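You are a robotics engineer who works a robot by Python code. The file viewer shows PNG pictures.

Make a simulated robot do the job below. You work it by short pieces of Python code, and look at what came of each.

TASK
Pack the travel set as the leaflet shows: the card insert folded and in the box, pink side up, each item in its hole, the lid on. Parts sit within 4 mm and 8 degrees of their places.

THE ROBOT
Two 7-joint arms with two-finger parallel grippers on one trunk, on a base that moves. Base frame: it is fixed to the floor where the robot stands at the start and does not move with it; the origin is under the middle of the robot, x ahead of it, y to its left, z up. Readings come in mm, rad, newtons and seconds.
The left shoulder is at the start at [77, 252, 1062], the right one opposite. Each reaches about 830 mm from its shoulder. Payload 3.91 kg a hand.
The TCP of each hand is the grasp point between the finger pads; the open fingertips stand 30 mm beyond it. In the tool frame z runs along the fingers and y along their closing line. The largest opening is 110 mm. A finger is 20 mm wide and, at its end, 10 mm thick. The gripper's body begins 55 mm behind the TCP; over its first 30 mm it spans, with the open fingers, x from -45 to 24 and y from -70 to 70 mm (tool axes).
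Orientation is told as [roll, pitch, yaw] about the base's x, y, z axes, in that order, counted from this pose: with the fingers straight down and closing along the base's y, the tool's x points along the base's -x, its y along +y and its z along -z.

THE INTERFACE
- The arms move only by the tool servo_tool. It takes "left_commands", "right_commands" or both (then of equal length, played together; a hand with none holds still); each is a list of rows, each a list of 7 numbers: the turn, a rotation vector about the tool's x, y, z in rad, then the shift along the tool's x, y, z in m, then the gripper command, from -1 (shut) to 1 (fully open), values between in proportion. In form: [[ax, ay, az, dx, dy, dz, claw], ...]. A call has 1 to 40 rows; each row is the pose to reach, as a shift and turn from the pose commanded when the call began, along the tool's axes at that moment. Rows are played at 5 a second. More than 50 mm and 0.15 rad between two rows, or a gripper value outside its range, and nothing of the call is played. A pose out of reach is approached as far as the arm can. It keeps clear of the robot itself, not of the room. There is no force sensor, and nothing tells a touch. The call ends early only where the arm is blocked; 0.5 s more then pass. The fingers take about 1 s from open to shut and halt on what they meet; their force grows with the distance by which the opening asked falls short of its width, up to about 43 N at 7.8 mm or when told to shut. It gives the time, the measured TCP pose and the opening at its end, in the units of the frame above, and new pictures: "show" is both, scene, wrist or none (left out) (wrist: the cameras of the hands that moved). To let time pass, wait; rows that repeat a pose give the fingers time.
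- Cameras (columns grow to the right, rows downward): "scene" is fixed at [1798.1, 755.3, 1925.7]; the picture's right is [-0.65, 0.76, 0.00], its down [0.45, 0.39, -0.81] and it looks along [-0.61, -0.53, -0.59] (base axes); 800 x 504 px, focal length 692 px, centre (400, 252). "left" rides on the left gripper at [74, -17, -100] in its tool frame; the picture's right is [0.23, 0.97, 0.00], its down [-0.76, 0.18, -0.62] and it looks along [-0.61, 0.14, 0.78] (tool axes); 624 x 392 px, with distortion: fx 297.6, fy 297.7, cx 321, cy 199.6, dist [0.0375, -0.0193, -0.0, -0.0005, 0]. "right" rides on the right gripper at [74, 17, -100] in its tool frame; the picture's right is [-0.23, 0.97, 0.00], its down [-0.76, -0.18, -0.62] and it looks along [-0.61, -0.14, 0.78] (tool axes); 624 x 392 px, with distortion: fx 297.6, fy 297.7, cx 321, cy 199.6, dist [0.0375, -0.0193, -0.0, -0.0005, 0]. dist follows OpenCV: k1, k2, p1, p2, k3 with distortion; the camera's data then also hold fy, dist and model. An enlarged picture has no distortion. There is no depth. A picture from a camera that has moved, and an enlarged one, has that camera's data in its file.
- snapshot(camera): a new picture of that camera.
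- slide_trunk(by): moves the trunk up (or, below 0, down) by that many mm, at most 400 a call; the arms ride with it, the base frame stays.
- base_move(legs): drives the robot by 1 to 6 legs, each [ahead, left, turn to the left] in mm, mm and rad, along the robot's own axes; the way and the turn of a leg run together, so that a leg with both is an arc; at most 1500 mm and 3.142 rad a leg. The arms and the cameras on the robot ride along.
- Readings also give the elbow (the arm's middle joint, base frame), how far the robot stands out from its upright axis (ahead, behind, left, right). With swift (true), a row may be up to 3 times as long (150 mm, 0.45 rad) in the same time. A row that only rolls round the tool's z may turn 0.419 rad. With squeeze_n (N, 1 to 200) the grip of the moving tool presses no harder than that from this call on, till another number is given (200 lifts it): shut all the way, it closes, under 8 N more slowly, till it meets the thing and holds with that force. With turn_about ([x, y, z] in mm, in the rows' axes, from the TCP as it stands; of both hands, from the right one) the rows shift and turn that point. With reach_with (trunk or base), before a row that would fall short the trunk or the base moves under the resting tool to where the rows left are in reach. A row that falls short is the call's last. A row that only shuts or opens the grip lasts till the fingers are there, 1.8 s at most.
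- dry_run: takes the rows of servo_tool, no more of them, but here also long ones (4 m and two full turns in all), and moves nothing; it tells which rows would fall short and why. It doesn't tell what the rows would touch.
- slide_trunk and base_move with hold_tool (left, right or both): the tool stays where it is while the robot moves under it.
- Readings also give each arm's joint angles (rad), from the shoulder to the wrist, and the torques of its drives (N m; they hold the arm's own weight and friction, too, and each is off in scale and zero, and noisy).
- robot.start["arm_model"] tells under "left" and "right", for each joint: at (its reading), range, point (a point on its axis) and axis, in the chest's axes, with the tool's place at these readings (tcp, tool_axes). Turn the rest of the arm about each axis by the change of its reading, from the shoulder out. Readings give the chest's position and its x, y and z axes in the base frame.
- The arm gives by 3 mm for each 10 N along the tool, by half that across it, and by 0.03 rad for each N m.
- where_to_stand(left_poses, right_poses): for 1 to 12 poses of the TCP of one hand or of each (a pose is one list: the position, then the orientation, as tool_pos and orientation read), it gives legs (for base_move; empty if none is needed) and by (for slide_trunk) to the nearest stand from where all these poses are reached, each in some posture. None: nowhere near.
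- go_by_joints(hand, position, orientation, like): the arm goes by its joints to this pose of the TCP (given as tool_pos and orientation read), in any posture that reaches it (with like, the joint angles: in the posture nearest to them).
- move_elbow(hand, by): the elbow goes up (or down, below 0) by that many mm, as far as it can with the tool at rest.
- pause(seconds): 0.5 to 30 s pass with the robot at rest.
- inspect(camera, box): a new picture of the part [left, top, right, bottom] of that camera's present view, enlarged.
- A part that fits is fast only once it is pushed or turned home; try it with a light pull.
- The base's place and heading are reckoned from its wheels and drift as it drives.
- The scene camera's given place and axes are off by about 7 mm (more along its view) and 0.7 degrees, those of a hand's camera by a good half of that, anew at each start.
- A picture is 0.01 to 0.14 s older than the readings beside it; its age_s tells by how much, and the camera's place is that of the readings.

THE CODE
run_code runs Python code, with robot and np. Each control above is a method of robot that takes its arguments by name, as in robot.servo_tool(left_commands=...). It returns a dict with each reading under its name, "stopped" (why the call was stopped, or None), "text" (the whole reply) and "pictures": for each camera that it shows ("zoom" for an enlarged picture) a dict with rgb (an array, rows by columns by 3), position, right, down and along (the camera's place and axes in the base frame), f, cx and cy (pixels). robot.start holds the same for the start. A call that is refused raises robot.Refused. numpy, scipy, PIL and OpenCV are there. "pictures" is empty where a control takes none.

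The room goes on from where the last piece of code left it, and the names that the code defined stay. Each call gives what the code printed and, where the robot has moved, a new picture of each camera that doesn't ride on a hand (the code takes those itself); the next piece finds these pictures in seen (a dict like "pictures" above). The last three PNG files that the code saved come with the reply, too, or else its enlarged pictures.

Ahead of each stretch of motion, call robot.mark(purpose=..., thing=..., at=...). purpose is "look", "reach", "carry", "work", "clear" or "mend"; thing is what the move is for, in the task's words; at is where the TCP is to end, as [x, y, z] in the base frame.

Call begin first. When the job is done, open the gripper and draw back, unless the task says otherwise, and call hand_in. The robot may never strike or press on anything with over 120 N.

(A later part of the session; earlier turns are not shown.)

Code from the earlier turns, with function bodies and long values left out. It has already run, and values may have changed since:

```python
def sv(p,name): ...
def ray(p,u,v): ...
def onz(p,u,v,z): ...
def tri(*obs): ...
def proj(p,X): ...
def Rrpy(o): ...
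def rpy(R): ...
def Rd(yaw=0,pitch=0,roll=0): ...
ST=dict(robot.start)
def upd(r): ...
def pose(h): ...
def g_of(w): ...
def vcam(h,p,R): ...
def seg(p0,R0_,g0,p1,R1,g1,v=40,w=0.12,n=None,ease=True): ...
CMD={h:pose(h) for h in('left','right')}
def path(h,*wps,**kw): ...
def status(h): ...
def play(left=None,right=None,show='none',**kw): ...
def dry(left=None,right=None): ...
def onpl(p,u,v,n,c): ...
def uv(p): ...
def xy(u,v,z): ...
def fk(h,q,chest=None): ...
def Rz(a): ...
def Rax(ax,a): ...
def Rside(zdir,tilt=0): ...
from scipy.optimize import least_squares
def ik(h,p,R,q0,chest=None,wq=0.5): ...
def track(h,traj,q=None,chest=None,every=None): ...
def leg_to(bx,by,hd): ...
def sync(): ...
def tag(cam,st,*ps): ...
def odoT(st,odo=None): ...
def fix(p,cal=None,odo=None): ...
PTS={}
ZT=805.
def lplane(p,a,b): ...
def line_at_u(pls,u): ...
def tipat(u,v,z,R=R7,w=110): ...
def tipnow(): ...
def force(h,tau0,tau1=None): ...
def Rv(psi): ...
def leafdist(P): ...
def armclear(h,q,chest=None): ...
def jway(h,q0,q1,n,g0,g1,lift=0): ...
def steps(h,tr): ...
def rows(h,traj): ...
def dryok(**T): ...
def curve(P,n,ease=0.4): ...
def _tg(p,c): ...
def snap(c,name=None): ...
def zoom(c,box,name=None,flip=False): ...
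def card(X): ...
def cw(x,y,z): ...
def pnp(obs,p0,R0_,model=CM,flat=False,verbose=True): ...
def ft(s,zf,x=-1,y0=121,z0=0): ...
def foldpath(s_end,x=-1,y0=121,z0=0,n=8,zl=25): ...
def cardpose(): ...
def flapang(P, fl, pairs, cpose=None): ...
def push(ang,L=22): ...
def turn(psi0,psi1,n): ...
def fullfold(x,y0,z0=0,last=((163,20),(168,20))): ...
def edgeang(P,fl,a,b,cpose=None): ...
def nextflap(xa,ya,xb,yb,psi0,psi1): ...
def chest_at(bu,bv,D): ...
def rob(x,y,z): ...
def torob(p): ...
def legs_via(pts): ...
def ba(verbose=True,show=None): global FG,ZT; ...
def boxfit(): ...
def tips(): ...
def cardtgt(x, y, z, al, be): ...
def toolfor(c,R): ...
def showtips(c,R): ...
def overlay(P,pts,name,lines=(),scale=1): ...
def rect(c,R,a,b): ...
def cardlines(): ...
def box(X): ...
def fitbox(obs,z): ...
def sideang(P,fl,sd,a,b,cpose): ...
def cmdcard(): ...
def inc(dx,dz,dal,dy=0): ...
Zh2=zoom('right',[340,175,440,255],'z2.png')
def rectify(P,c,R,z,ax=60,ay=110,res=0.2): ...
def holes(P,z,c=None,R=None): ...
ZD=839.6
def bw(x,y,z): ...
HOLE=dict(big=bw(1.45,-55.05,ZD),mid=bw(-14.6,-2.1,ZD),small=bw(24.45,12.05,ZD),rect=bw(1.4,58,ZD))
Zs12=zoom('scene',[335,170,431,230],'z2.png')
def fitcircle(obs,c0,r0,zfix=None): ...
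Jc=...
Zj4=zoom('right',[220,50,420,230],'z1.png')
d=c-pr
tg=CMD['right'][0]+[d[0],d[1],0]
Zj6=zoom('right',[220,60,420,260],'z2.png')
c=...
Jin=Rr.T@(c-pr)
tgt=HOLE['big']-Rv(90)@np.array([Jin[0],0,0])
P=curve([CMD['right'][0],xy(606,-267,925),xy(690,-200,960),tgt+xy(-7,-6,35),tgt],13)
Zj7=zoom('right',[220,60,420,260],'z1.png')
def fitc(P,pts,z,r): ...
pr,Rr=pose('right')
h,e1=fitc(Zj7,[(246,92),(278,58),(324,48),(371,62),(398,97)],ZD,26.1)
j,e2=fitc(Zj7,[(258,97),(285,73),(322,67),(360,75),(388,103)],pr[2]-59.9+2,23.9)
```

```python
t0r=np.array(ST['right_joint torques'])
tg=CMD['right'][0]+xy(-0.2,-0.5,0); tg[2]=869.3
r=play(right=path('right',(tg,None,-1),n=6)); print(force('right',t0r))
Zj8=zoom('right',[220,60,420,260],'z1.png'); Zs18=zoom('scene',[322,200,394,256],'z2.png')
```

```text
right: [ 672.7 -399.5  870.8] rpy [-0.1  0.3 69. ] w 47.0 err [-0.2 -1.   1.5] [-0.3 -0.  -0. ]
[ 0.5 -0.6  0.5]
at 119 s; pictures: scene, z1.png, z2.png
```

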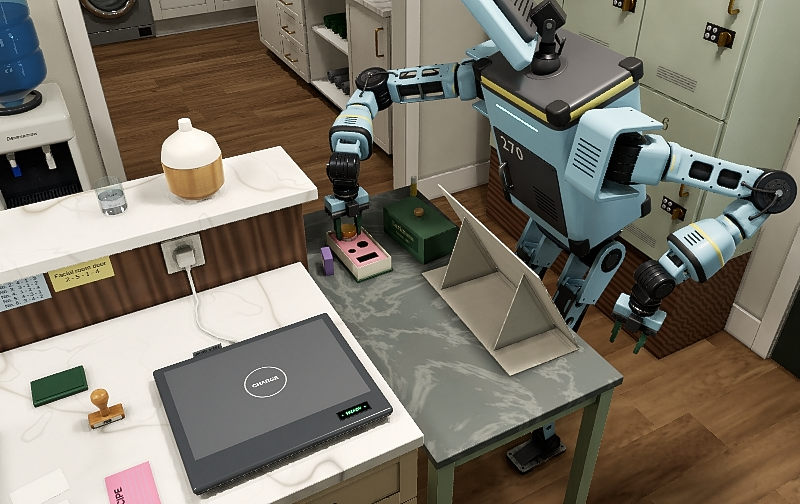

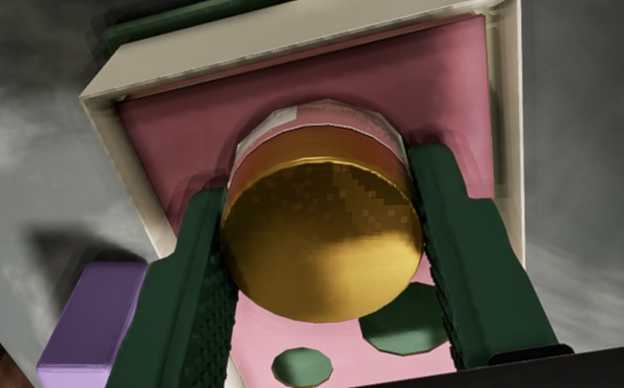

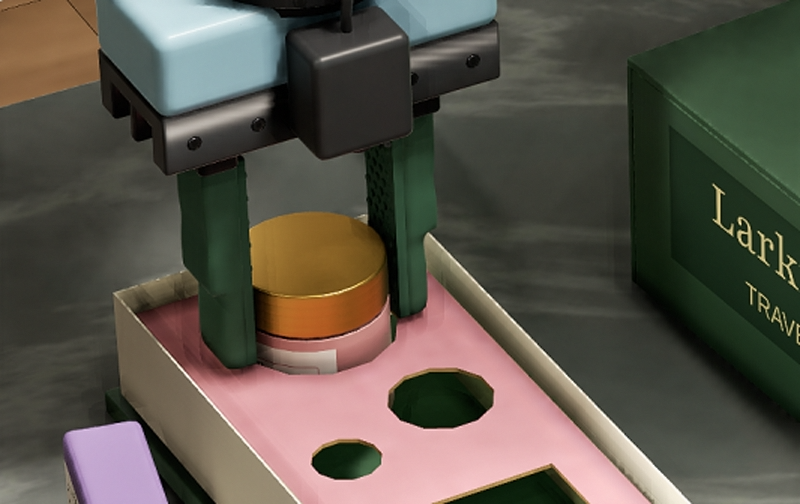

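```python
p0=CMD['right'][0].copy()
robot.mark(purpose='clear',thing='jar',at=(p0+[0,0,45]).tolist())
r=play(right=path('right',(None,None,g_of(55)),n=1))
Zs19=zoom('scene',[322,200,394,256],'z2.png')
Bp=xy(675.3,-293.5,0)
robot.mark(purpose='reach',thing='bottle',at=(Bp+[0,0,851]).tolist())
n=9; P=curve([p0,p0+[0,0,30],p0+xy(-30,-50,70),Bp+[0,0,925]],n)
r=play(right=[(P[i],Rv(90),g_of(55 if i<3 else 48)) for i in range(n)])
Zb2=zoom('right',[230,50,430,230],'z1.png'); Zs20=zoom('scene',[322,180,402,256],'z3.png')
```

```text
right: [ 672.8 -399.5  870.8] rpy [-0.1  0.2 69. ] w 54.9 err [-0.1 -1.   1.5] [-0.2 -0.  -0. ]
right: [ 525.4 -517.3  925.3] rpy [-0.2  0.2 69. ] w 47.7 err [ 0.1 -1.3  0.3] [-0.2 -0.1 -0. ]
at 122 s; pictures: scene, z2.png, z1.png, z3.png
```

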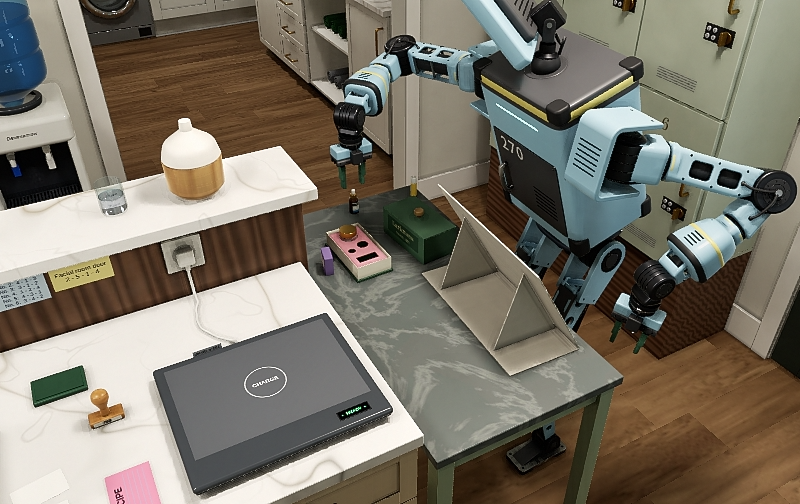

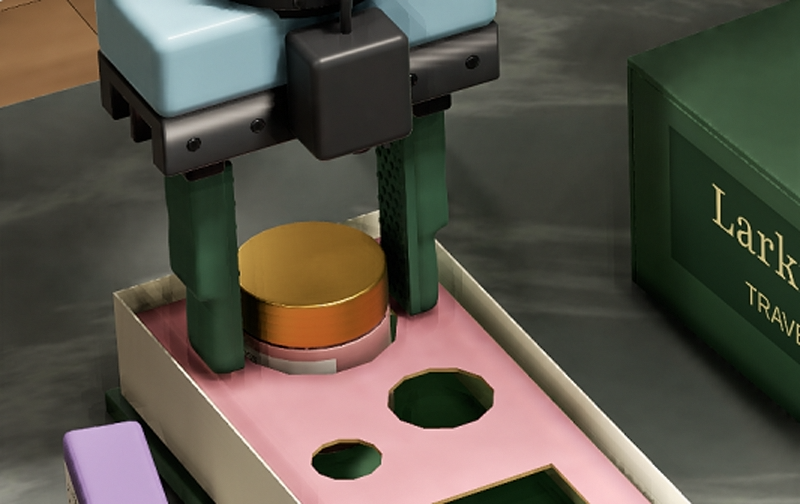

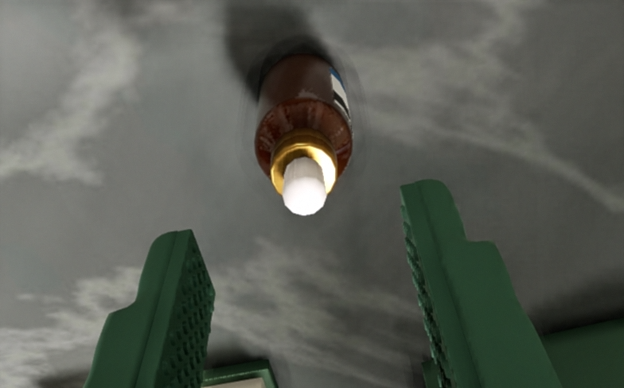

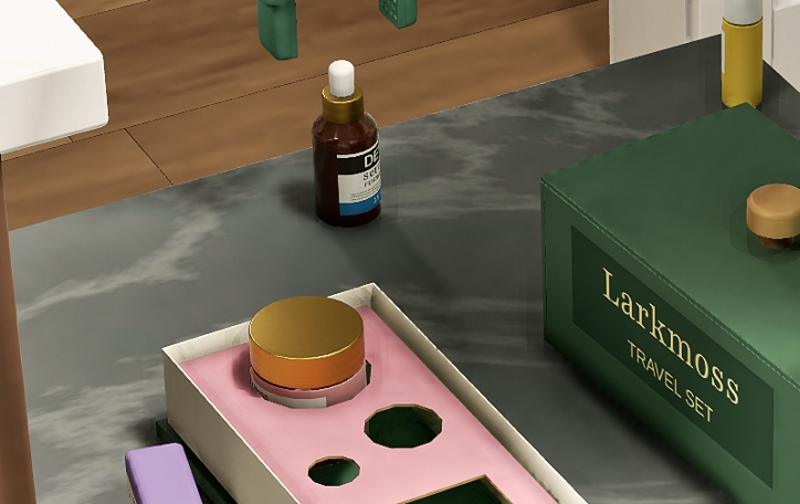

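```python
ZF=807.2
pr,Rr=pose('right')
b1,e=fitc(Zb2,[(271,176),(280,151),(303,143),(328,152),(337,175)],ZT+62,9.3); print('collar',uv(b1),e)
b2,e=fitc(Zb2,[(255,146),(268,112),(302,99),(338,111),(353,143)],ZT+42,14.6); print('shoulder',uv(b2),e)
b3,e=fitc(Zb2,[(263,80),(277,60),(298,53),(322,60)],ZT+1.5,14.6); print('foot',uv(b3),e)
bc=(b1+b2+b3)/3; d=bc-pr; print(uv(d))
tg=CMD['right'][0]+[d[0],d[1],0]; tg[2]=ZT+22+30-1
r=play(right=path('right',(tg,None,g_of(44)),n=5))
r=play(right=path('right',(None,None,-1),n=1),squeeze_n=25); Bz=pose('right')[0][2]; Bzc=tg[2]
Zb3=zoom('right',[230,60,430,260],'z1.png')
robot.mark(purpose='carry',thing='bottle',at=[HOLE['mid'][0],HOLE['mid'][1],870])
r=play(right=path('right',(tg+[0,0,6],None,-1),n=2))
Zb4=zoom('right',[230,60,430,260],'z2.png'); Zs21=zoom('scene',[325,170,397,225],'z3.png')
```

```text
collar [ 675.  -295.3  861.1] [0.0, 0.2, -0.2, 0.0, 0.2]
shoulder [ 674.8 -295.2  841.1] [0.4, 0.3, -0.3, 0.1, 0.6]
foot [ 675.2 -296.5  800.6] [-0.3, 0.2, 0.1, -0.2]
[ -0.9  -1.  -91.1]
right: [ 524.5 -515.9  851.6] rpy [-0.1  0.2 69. ] w 43.6 err [0.4 0.7 1.5] [-0.2  0.   0. ]
right: [ 524.6 -515.7  851.5] rpy [-0.1  0.2 69. ] w 28.3 err [0.5 0.9 1.4] [-0.2  0.   0. ]
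right: [ 524.9 -516.4  857.4] rpy [-0.2  0.2 69. ] w 28.3 err [0.8 0.2 1.3] [-0.2 -0.1  0. ]
at 125 s; pictures: scene, z1.png, z2.png, z3.png
```

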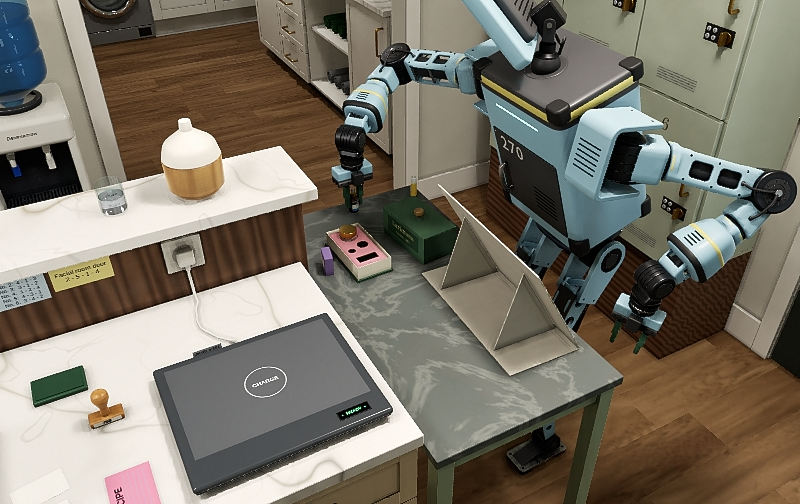

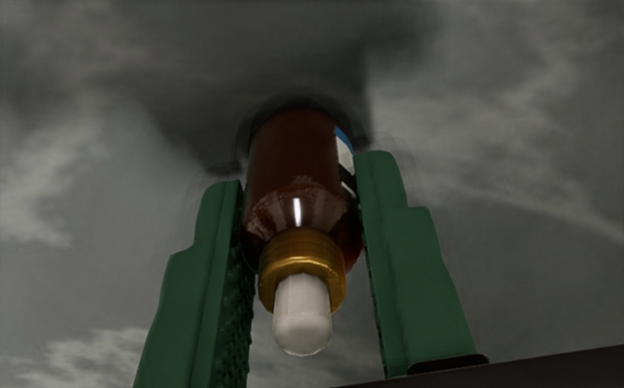

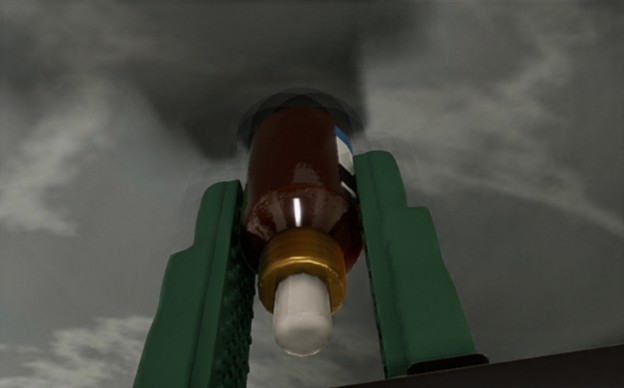

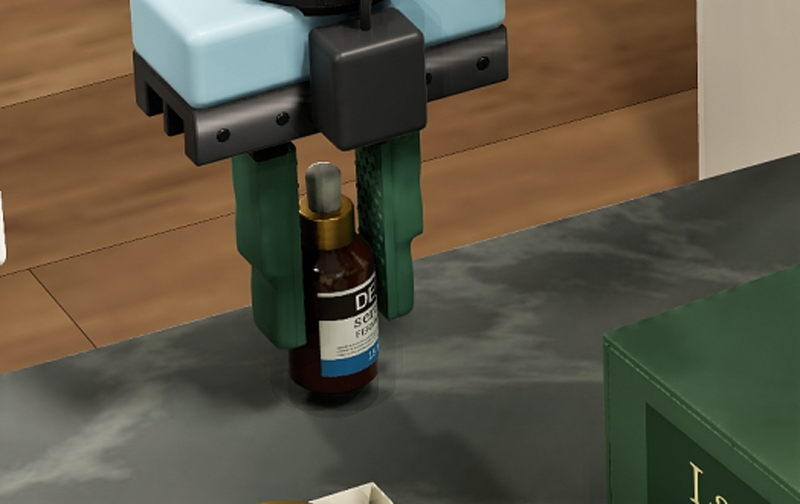

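```python
pr,Rr=pose('right'); zb=pr[2]-(Bz-ZT)
b1,e=fitc(Zb4,[(258,291),(268,267),(300,256),(335,266),(346,290)],zb+62,9.3); b3,e3=fitc(Zb4,[(255,131),(272,113),(298,107),(325,112)],zb+1.5,14.6); print(Rr.T@(b1-pr),e,Rr.T@(b3-pr),e3)
Bin=Rr.T@((b1+b3)/2-pr)
tgt=HOLE['mid']-Rv(90)@np.array([Bin[0],0,0]); tgt[2]=Bzc+(844-ZT)
robot.mark(purpose='carry',thing='bottle',at=(tgt-[0,0,26]).tolist())
P=curve([CMD['right'][0],xy(680,-285,905),xy(720,-185,945),tgt+xy(-3,-10,38),tgt],12)
r=play(right=[(p,Rv(90),-1) for p in P])
Zb5=zoom('right',[250,70,390,190],'z1.png'); Zs22=zoom('scene',[330,210,394,260],'z2.png')
```

```text
[ 1.7 -1.2 -9.6] [0.2, 0.2, -0.2, 0.1, 0.2] [ 3.1 -0.8 51. ] [0.0, 0.2, -0.3, 0.2]
right: [ 677.5 -340.8  897.6] rpy [-0.1  0.2 69. ] w 28.3 err [0.5 0.9 2.6] [-0.2  0.   0. ]
at 128 s; pictures: scene, z1.png, z2.png
```

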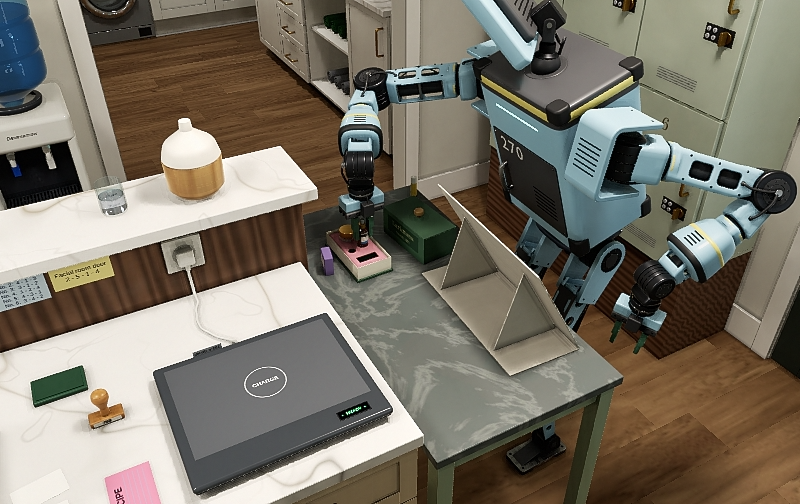

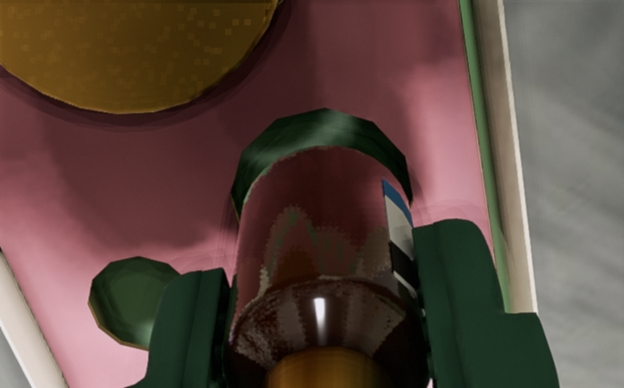

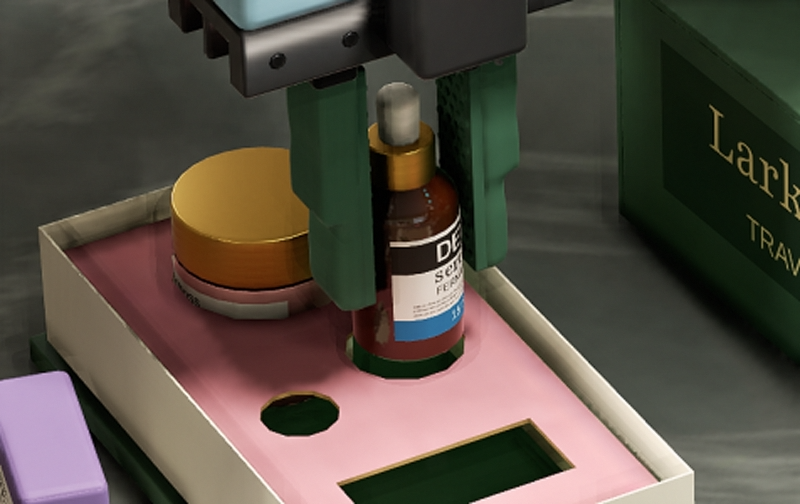

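```python
pr,Rr=pose('right'); zb=pr[2]-(Bz-ZT)
h,e1=fitc(Zb5,[(231,194),(242,152),(277,119),(326,108),(372,121),(404,155),(412,197)],ZD,16.4)
j,e2=fitc(Zb5,[(245,197),(268,166),(300,149),(325,145),(360,151),(385,168)],zb+1.5,14.6)
print(uv(h),e1,uv(j),e2,'offset',uv(h-j),'hole model',uv(HOLE['mid']),'zb',zb)
```

```text
[756.1 -80.1 839.6] [0.1, 0.0, -0.0, -0.1, 0.1, 0.1, 0.0] [756.1 -78.1 846.7] [0.2, -0.1, -0.1, -0.1, 0.1, 0.1] offset [ 0.  -2.  -7.1] hole model [754.4 -78.8 839.6] zb 845.159463160994
at 128 s; pictures: none, as the robot has not moved
```

```python
t0r=np.array(ST['right_joint torques'])
t1=CMD['right'][0]+xy(0,-1.8,-2); tg=t1.copy(); tg[2]=869.0
r=play(right=path('right',(t1,None,-1,dict(n=2)),(tg,None,-1,dict(n=5)))); print(force('right',t0r))
Zb6=zoom('right',[230,60,430,260],'z1.png'); Zs23=zoom('scene',[330,210,394,260],'z2.png')
```

```text
right: [ 676.  -344.8  872.5] rpy [-0.1  0.2 69. ] w 28.3 err [-0.3 -1.4  3.5] [-0.2  0.   0. ]
[-0.2  0.1 -1.1]
at 130 s; pictures: scene, z1.png, z2.png
```

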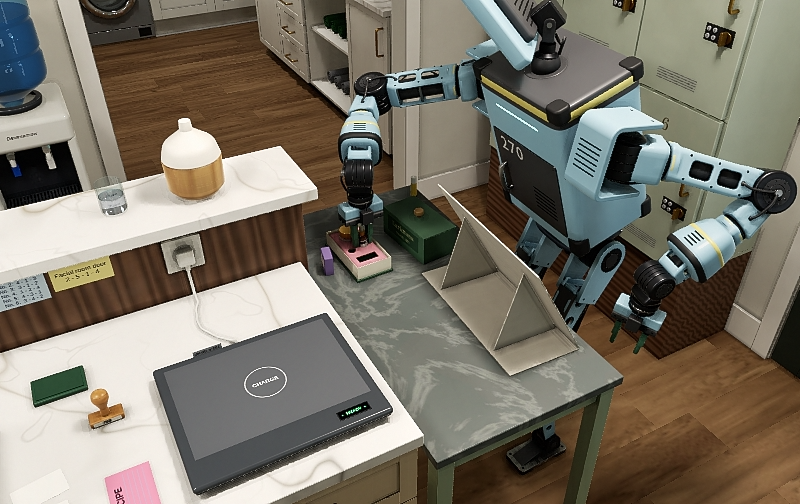

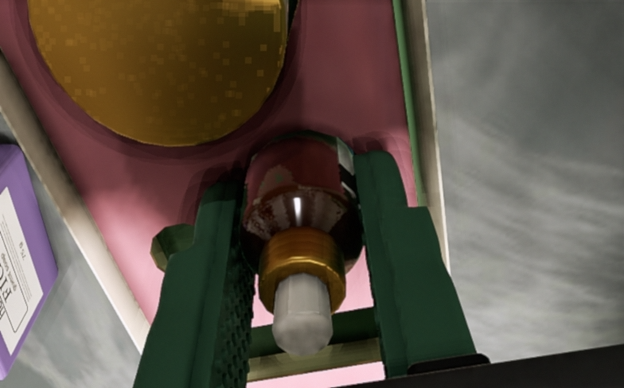

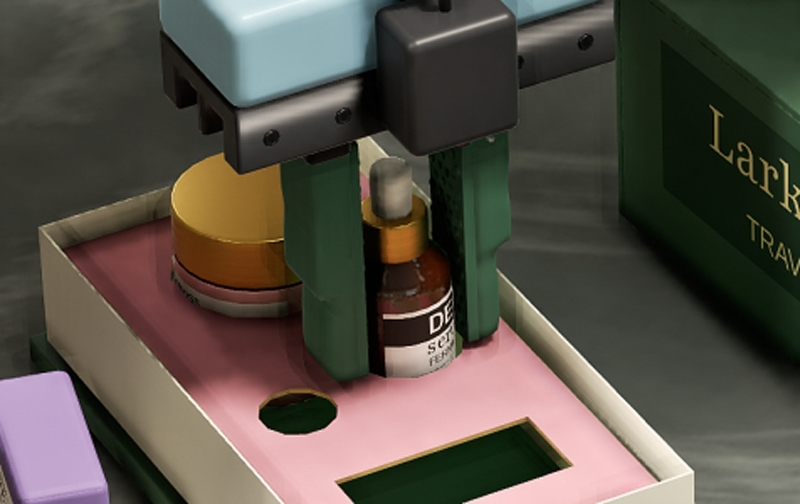

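```python
p0=CMD['right'][0].copy()
robot.mark(purpose='clear',thing='bottle',at=(p0+[0,0,60]).tolist())
r=play(right=path('right',(None,None,g_of(36)),n=1))
Zs24=zoom('scene',[330,210,394,260],'z2.png')
Tp=uv(PTS['tube']); Tp=xy(Tp[0],Tp[1],0); print(uv(Tp))
robot.mark(purpose='reach',thing='tube',at=(Tp+[0,0,863]).tolist())
up=path('right',(p0+[0,0,58],None,None),n=3,ease=False)
n=12; P=curve([up[-1][0],p0+xy(-40,-50,90),xy(560,-240,960),Tp+[0,0,925]],n,ease=0.2)
tr=up+[(P[i],Rv(90-90*(i+1)/n),g_of(40)) for i in range(n)]
ok,t=dryok(right=tr+[(Tp+[0,0,862],Rv(0),g_of(40))]); print(t,steps('right',tr))
if ok:
    r=play(right=tr); Zt1=zoom('right',[230,50,430,230],'z1.png'); Zs25=zoom('scene',[322,165,432,290],'z3.png')
```

```text
right: [ 676.1 -344.7  872.6] rpy [-0.1  0.2 69. ] w 36.1 err [-0.2 -1.3  3.6] [-0.2  0.   0. ]
[ 470.2 -291.6    0. ]
right hand would fall short: row 13, 14, 15, 16 (row 13: joint 4 at its end (1 is at the shoulder); short by 11.0 mm and 0.052 rad; another posture of the arm reaches the last pose; with reach_with the robot looks for a place from which the rows are in reach) (np.float64(35.22433753610415), 0.1308996938995749)
at 130 s; pictures: scene, z2.png
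```

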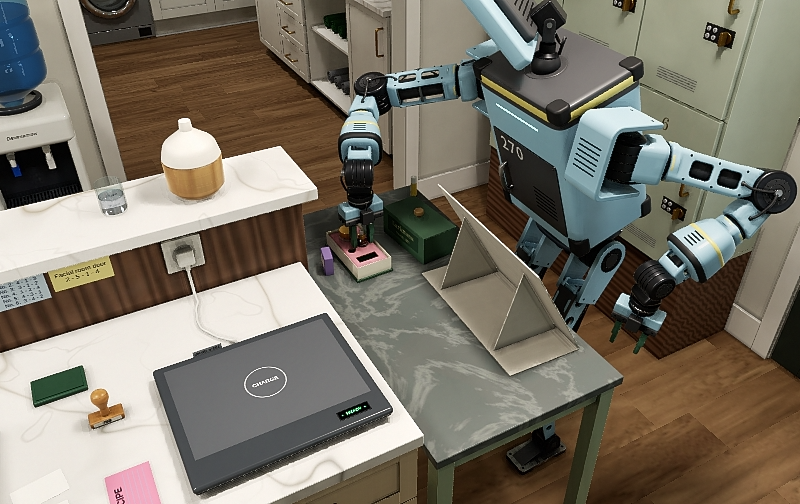

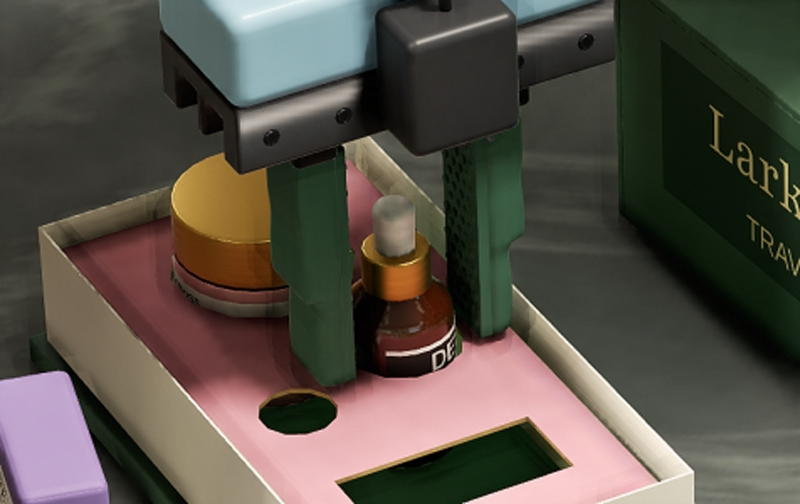

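```python
n=13; P=curve([up[-1][0],p0+xy(-35,-50,85),xy(590,-255,945),Tp+xy(37,0,888)],n,ease=0.3)
tr=up+[(P[i],Rv(90-90*min(1,(i+1)/(n-1))),g_of(42)) for i in range(n)]
ok,t=dryok(right=tr+[(Tp+[0,0,862],Rv(0),g_of(40)),(Tp+xy(3,0,872),Rv(0),g_of(40)),(Tp+xy(60,10,915),Rv(0),g_of(40))]); print(t,steps('right',tr))
if ok:
    r=play(right=tr); R27=snap('right','r.png'); Zt1=zoom('right',[240,20,420,200],'z1.png'); Zs25=zoom('scene',[322,165,432,290],'z3.png')
```

```text
every row is in reach (np.float64(32.43149145477097), 0.1308996938995749)
right: [ 366.8 -454.8  890.4] rpy [  0.1  -0.2 -21.1] w 42.4 err [-2.2 -0.8  2.4] [-0.  -0.2 -0.1]
at 134 s; pictures: scene, r.png, z1.png, z3.png
```

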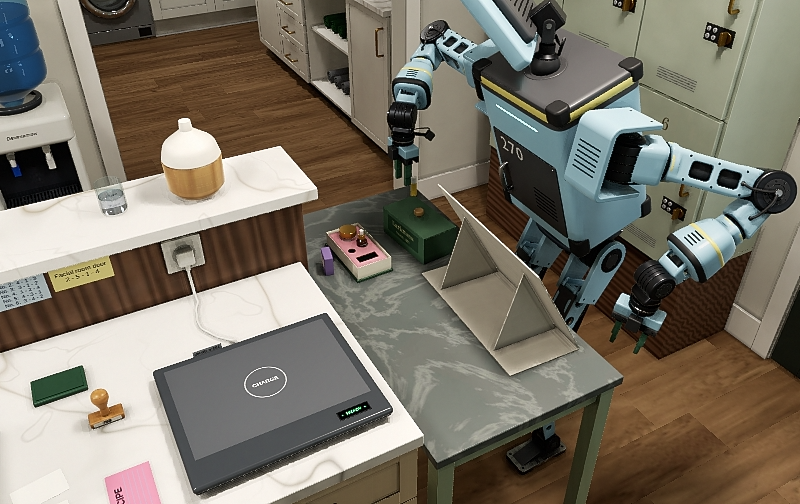

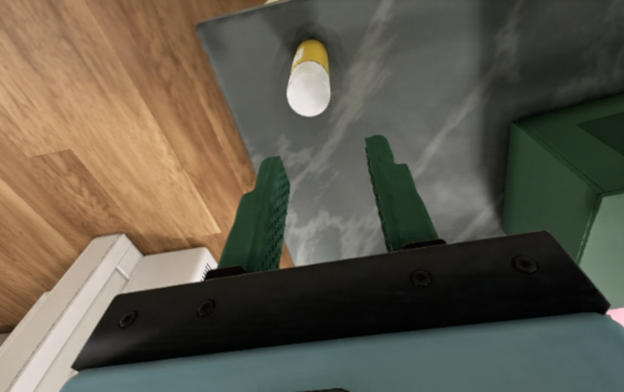

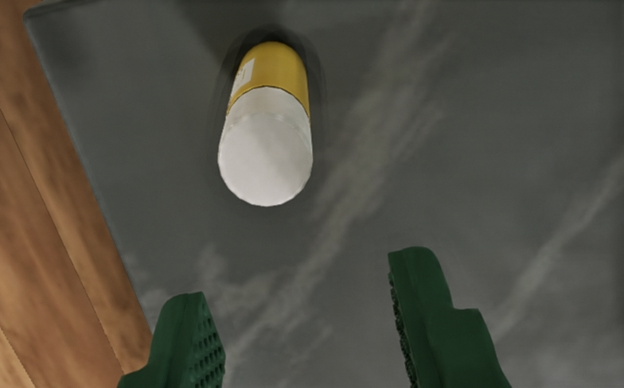

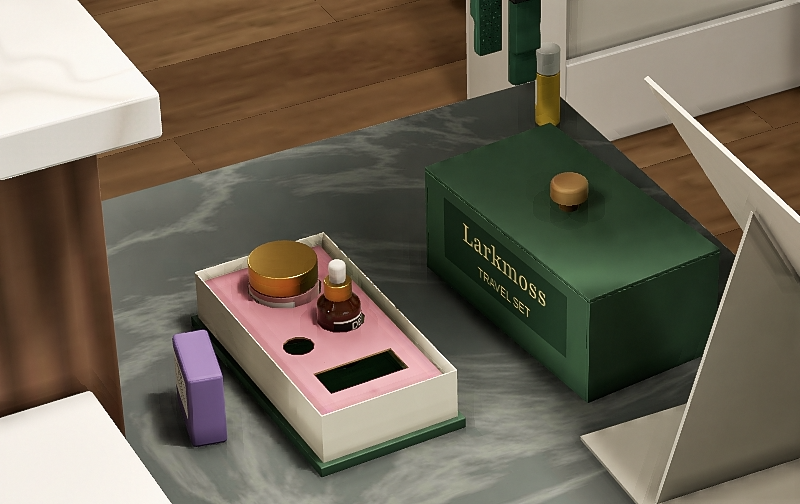

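```python
X,e=tri((fix(Zt1),265,162),(fix(Zs12),656,59)); print(uv(X),e)
for z in(864,866,868): c,rr=fitcircle([(Zt1,[(218,160),(229,190),(266,206),(301,192),(313,158),(266,115)])],X,9,zfix=z)
b3,e=fitc(Zt1,[(243,60),(254,47),(272,41),(292,48),(303,63)],ZT+1,9); print(uv(b3),e)
pr,Rr=pose('right'); print(uv(pr))
```

```text
[ 468.  -292.4  865.3] [1.1, 1.1]
circle [ 467.7 -291.8  864. ] dia 18.9 res [0.1, 0.1, -0.3, 0.0, 0.2, -0.2, 0.0]
circle [ 467.  -291.5  866. ] dia 18.6 res [0.1, 0.1, -0.3, 0.0, 0.2, -0.2, 0.0]
circle [ 466.3 -291.3  868. ] dia 18.3 res [0.1, 0.1, -0.3, 0.0, 0.2, -0.2, 0.0]
[ 466.4 -291.2  800.1] [0.1, -0.0, -0.1, 0.0, 0.1]
[ 505.4 -293.1  890.4]
at 134 s; pictures: none, as the robot has not moved
```

```python
tg=CMD['right'][0]+xy(-38.4,1.6,0); tg[2]=862.5
robot.mark(purpose='reach',thing='tube',at=tg.tolist())
r=play(right=path('right',(tg,None,g_of(36)),n=5))
r=play(right=path('right',(None,None,-1),n=1),squeeze_n=20); Tz=pose('right')[0][2]; Tzc=tg[2]
robot.mark(purpose='carry',thing='tube',at=[HOLE['small'][0],HOLE['small'][1],871])
r=play(right=path('right',(tg+[0,0,6],None,-1),n=2))
Zt2=zoom('right',[230,60,430,260],'z2.png'); Zs26=zoom('scene',[375,155,447,210],'z3.png')
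```

```text
right: [ 331.9 -441.6  865.6] rpy [  0.1  -0.2 -20.9] w 36.2 err [-1.9 -2.8  3.1] [-0.  -0.2  0.1]
right: [ 332.1 -441.5  865.6] rpy [ -0.3  -0.2 -20.9] w 18.3 err [-1.7 -2.7  3.1] [-0.3 -0.1  0.1]
right: [ 333.5 -441.4  869.7] rpy [ -0.3  -0.2 -20.9] w 18.3 err [-0.3 -2.6  1.2] [-0.3 -0.1  0.1]
at 138 s; pictures: scene, z2.png, z3.png
```

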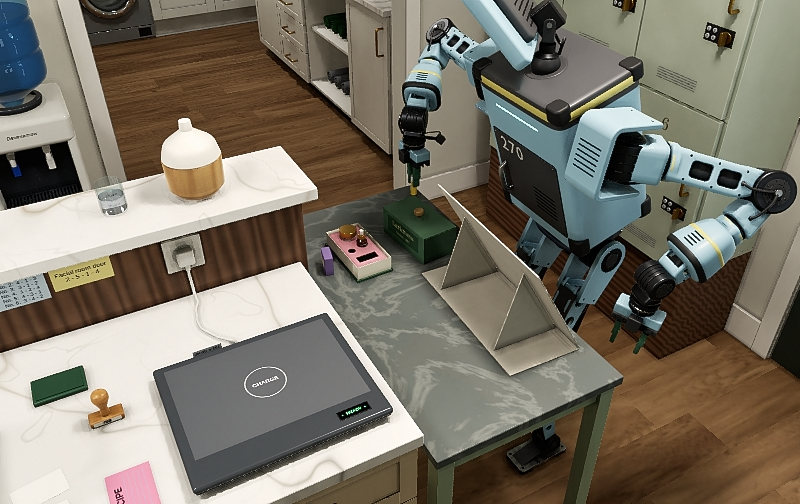

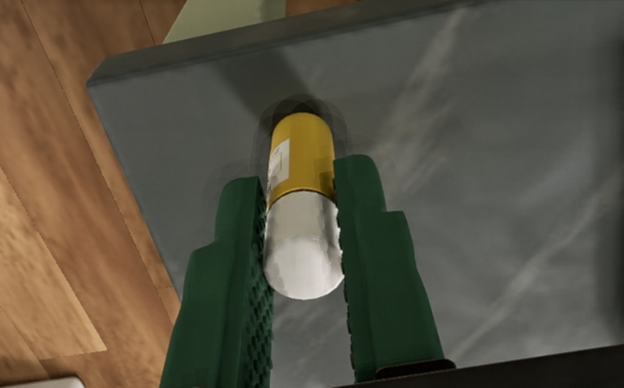

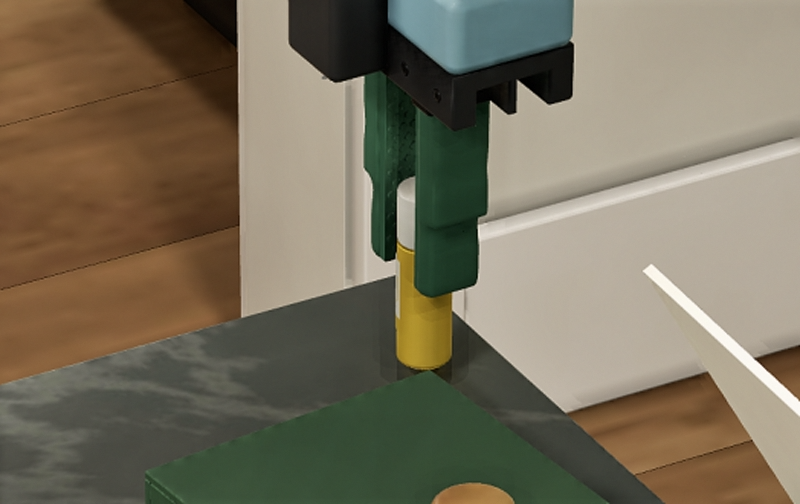

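```python
pr,Rr=pose('right'); zb=pr[2]-65
b3,e3=fitc(Zt2,[(272,133),(283,117),(301,112),(320,117),(332,133)],zb+0.7,9.4); b1,e=fitc(Zt2,[(263,264),(274,289),(303,300),(333,290),(344,263)],zb+66,9.3); print(Rr.T@(b3-pr),e3,Rr.T@(b1-pr),e)
Tin=Rr.T@((b1+b3)/2-pr)
tgt=HOLE['small']+xy(0.5,-0.7,0)-Rv(0)@np.array([Tin[0],0,0]); tgt[2]=Tzc+(843.5-ZT)
robot.mark(purpose='carry',thing='tube',at=(tgt-[0,0,36]).tolist())
P=curve([CMD['right'][0],xy(545,-280,915),xy(700,-205,965),tgt+xy(-4,-14,52),tgt],16)
tr=[(p,Rv(0),-1) for p in P]; ok,t=dryok(right=tr); print(t,steps('right',tr),[uv(p).round().tolist() for p in P[-6:]])
if ok:
    r=play(right=tr); Zt3=zoom('right',[250,70,390,190],'z1.png'); Zs27=zoom('scene',[325,215,389,265],'z2.png')
```

```text
[ 0.9  2.  64.3] [0.2, 0.1, -0.2, -0.0, 0.3] [ 0.5  1.6 -1. ] [0.1, -0.2, 0.1, 0.0, -0.1]
every row is in reach (np.float64(42.441545186236745), 0.0) [[756.0, -137.0, 981.0], [774.0, -109.0, 979.0], [786.0, -88.0, 969.0], [792.0, -75.0, 951.0], [794.0, -69.0, 928.0], [795.0, -65.0, 907.0]]
right: [ 718.9 -345.7  908.7] rpy [ -0.1  -0.1 -20.9] w 18.3 err [ 0.4 -0.4  1.8] [-0.1 -0.1  0.1]
at 141 s; pictures: scene, z1.png, z2.png
```

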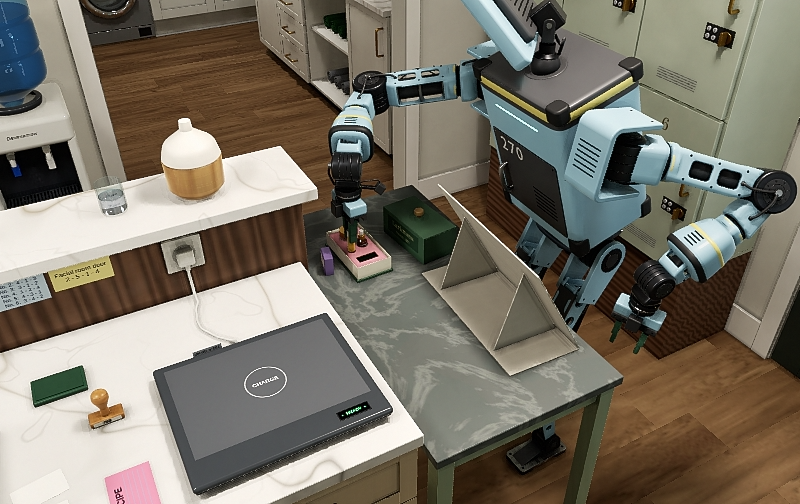

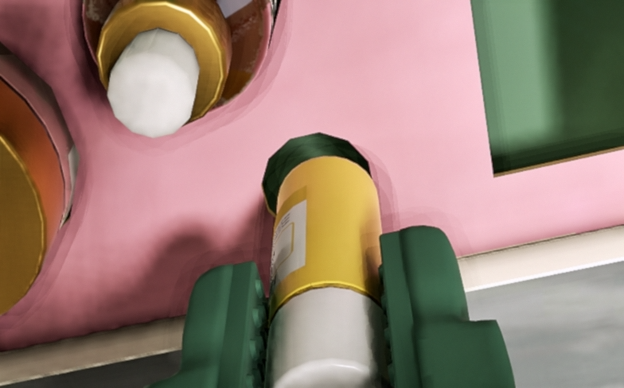

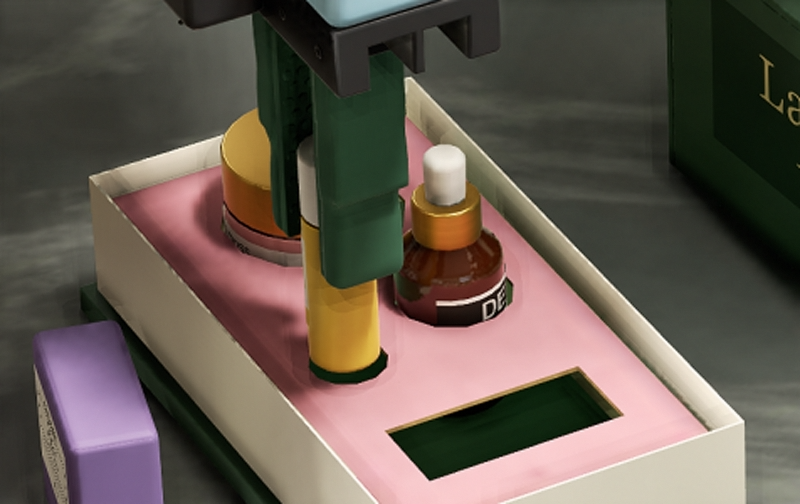

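```python
pr,Rr=pose('right'); zb=pr[2]-65
h,e1=fitc(Zt3,[(262,184),(269,158),(290,139),(319,132),(348,141),(369,162)],ZD,10.75)
j,e2=fitc(Zt3,[(281,184),(296,164),(325,156),(353,162),(372,182)],zb+0.7,9.4)
print(uv(h),e1,uv(j),e2,'offset',uv(h-j),'zb',zb)
hs,e=fitc(Zs27,[(309,364),(322,380),(350,384),(378,377),(388,360)],ZD,10.6); js,e2=fitc(Zs27,[(310,356),(322,369),(345,373),(369,368),(380,354)],zb+0.5,9.4); print('scene',uv(hs),e,uv(js),e2,uv(hs-js))
```

```text
[793.4 -65.6 839.6] [-0.0, 0.1, -0.0, 0.0, -0.1, 0.1] [794.8 -64.2 844.4] [-0.1, 0.2, -0.1, 0.0, 0.0] offset [-1.5 -1.4 -4.8] zb 843.7
scene [793.5 -64.4 839.6] [0.0, 0.1, -0.3, 0.3, -0.1] [795.1 -62.5 844.2] [0.1, -0.0, -0.2, 0.3, -0.1] [-1.7 -1.9 -4.6]
at 141 s; pictures: none, as the robot has not moved
```

```python
t0r=np.array(ST['right_joint torques'])
t1=CMD['right'][0]+xy(-1.5,-1.5,-1); tg=t1.copy(); tg[2]=870.6
r=play(right=path('right',(t1,None,-1,dict(n=2)),(tg,None,-1,dict(n=6)))); print(force('right',t0r))
Zt4=zoom('right',[230,60,430,260],'z1.png'); Zs28=zoom('scene',[310,215,390,285],'z2.png'); R28=snap('right','r.png')
```

```text
right: [ 715.9 -347.   873.2] rpy [ -0.1  -0.1 -20.9] w 18.3 err [-0.7 -0.9  2.6] [-0.1 -0.1  0.1]
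[0.4 0.3 1.1]
at 143 s; pictures: scene, z1.png, z2.png, r.png
```

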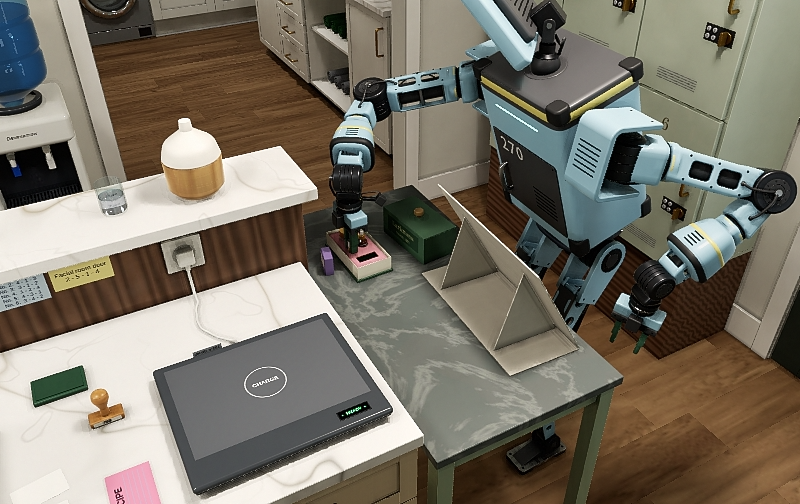

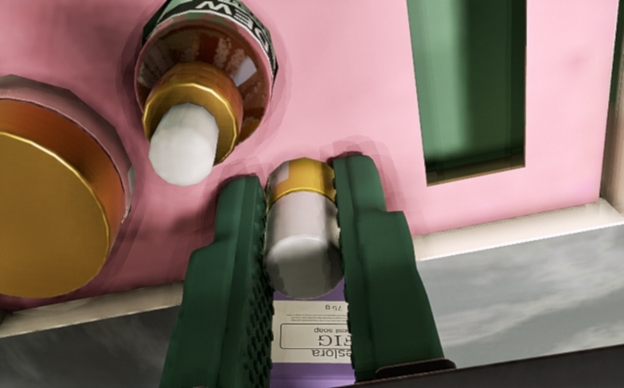

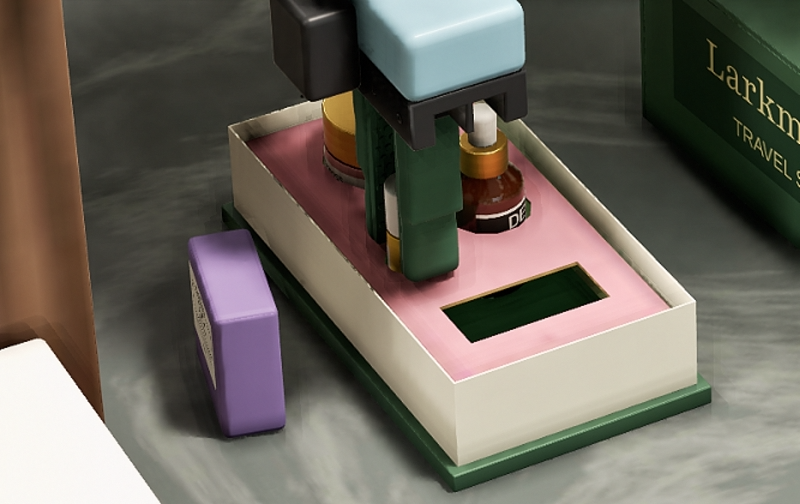

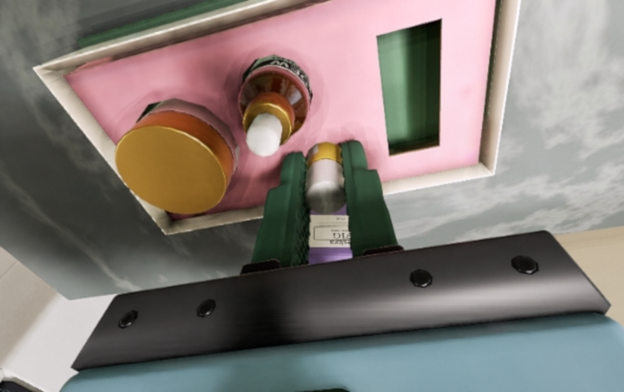

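```python
cs=[]
for a,b in[((167,240),(249,228)),((458,240),(280,308)),((436,331),(216,318)),((160,330),(186,237))]:
    X,e=tri((fix(Zh2),*a),(fix(Zs28),*b)); cs.append(X); print(uv(X),e)
cs=np.array(cs); Sc=cs.mean(0); sy=(cs[1]+cs[2]-cs[0]-cs[3])/2; sx=(cs[2]+cs[3]-cs[0]-cs[1])/2
print(uv(Sc),np.linalg.norm(sy),np.linalg.norm(sx),np.degrees(np.arctan2(-uv(sy)[0],uv(sy)[1])))
print('bottom',uv(onz(fix(Zs28),226,438,ZT)),uv(onz(fix(Zs28),287,429,ZT)))
Zbar=zoom('scene',[250,130,350,230],'z1.png')
```

```text
[846.6 -94.3 853.6] [0.1, 0.1]
[858.3 -40.6 854.7] [0.1, 0.1]
[881.6 -45.5 855.5] [0.0, 0.0]
[869.9 -99.2 854.5] [0.1, 0.1]
[864.1 -69.9 854.6] 54.938868715428185 23.84806545490633 -12.28494492348681
bottom [880.8 -47.3 799.1] [858.9 -41.3 799.1]
at 143 s; pictures: z1.png
```

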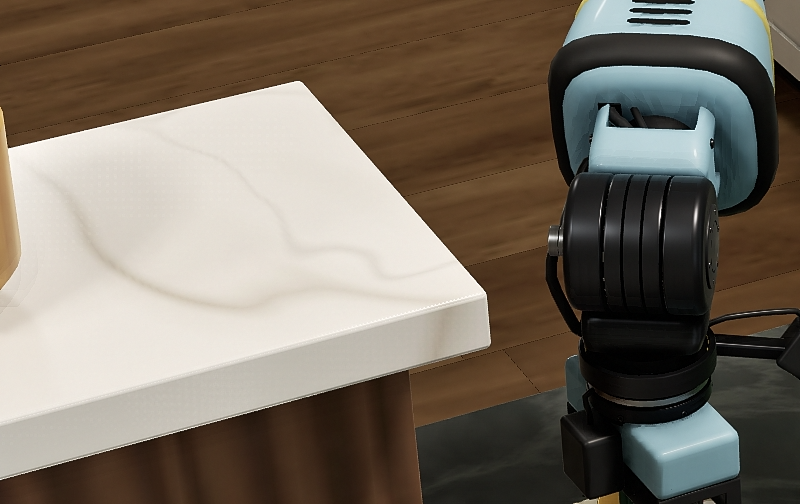

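```python
def Rtilt(psi,tau): return Rd(-21+psi,-tau)
PS=-12.3; RS=Rtilt(PS,15); Stop=855.3
Sg=np.r_[Sc[:2],Stop-10]-RS[:,2]*20.2; print(uv(Sg),'wrist',uv(Sg-190*RS[:,2]))
p0=CMD['right'][0].copy()
robot.mark(purpose='clear',thing='tube',at=(p0+[0,0,45]).tolist())
r=play(right=path('right',(None,None,g_of(27)),n=1))
robot.mark(purpose='reach',thing='soap',at=Sg.tolist())
tr=path('right',(p0+[0,0,44],None,None,dict(n=3,ease=False)),(Sg-RS[:,2]*42+[0,0,6],RS,g_of(72),dict(n=6)))
ok,t=dryok(right=tr+[(Sg,RS,g_of(70))]); print(t)
if ok:
    r=play(right=tr); Zp1=zoom('right',[220,40,440,240],'z1.png'); Zs29=zoom('scene',[280,140,420,290],'z2.png')
```

```text
[859.  -68.8 864.8] wrist [ 810.9  -58.3 1048.3]
right: [ 716.5 -346.4  871. ] rpy [ -0.2  -0.1 -20.9] w 27.1 err [-0.1 -0.3  0.4] [-0.3 -0.   0.1]
every row is in reach
right: [ 768.9 -367.3  913.8] rpy [ -0.2 -14.9 -33.1] w 71.6 err [ 0.7 -1.2  2.4] [-0.1  0.2  0.1]
at 146 s; pictures: scene, z1.png, z2.png
```

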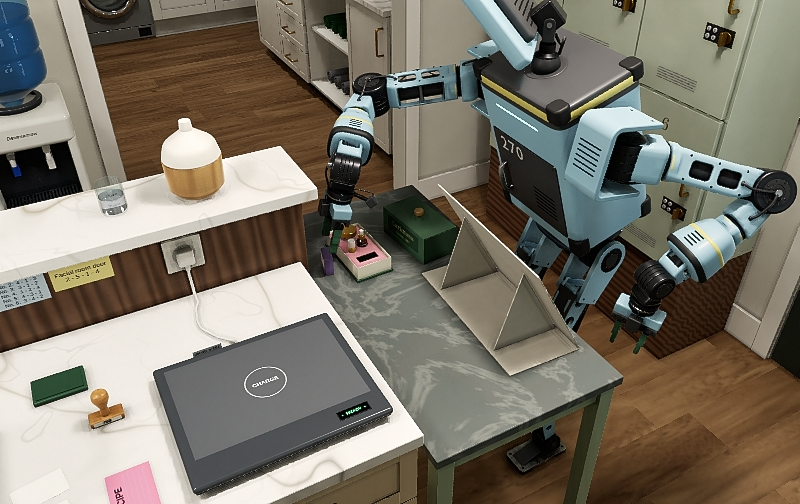

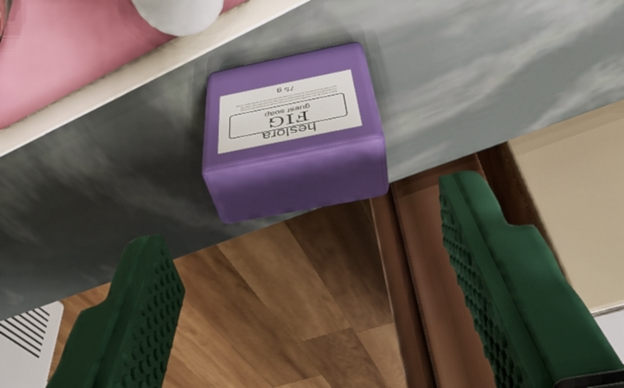

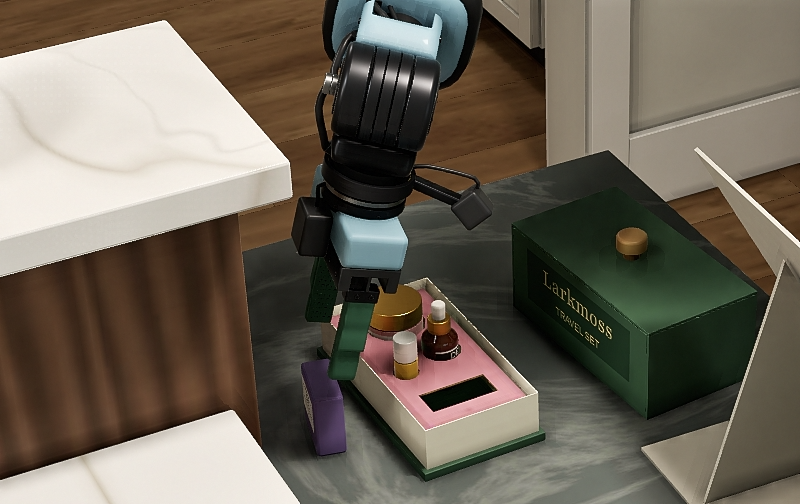

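```python
F=fix(Zp1); c2=np.array([onz(F,*p,854.6) for p in[(202,168),(386,135),(390,195),(220,223)]]); print([uv(p) for p in c2],uv(c2.mean(0)),uv(Sc))
pr,Rr=pose('right'); d=(c2.mean(0)-Sc)+(CMD['right'][0]-pr); d[2]=-1.5; print(uv(d))
tg=Sg+np.clip(d,-2,2)
r=play(right=path('right',(tg,RS,g_of(68)),n=4))
r=play(right=path('right',(None,None,-1),n=1),squeeze_n=25); Sz=pose('right')[0][2]; Szc=tg[2]
Zp2=zoom('right',[220,60,440,260],'z1.png')
robot.mark(purpose='carry',thing='soap',at=[HOLE['rect'][0],HOLE['rect'][1],873])
r=play(right=path('right',(tg+[0,0,6],None,-1),n=2))
Zp3=zoom('right',[220,60,440,260],'z2.png'); Zs30=zoom('scene',[300,215,380,285],'z3.png')
```

```text
[array([846.5, -95. , 854.6]), array([860.6, -41.1, 854.6]), array([883.5, -47. , 854.6]), array([ 868.9, -101.8,  854.6])] [864.9 -71.2 854.6] [864.1 -69.9 854.6]
[-0.3 -0.4 -1.5]
right: [ 778.2 -370.6  864. ] rpy [ -0.3 -14.8 -33.2] w 67.5 err [1.4 1.8 0.7] [-0.2  0.3 -0. ]
right: [ 777.4 -371.8  865.4] rpy [ -0.3 -14.9 -33.1] w 55.6 err [0.6 0.6 2.1] [-0.2  0.3  0.1]
right: [ 776.5 -371.7  871.5] rpy [ -0.3 -14.8 -33.1] w 55.3 err [-0.3  0.7  2.2] [-0.2  0.4  0.1]
at 149 s; pictures: scene, z1.png, z2.png, z3.png
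```

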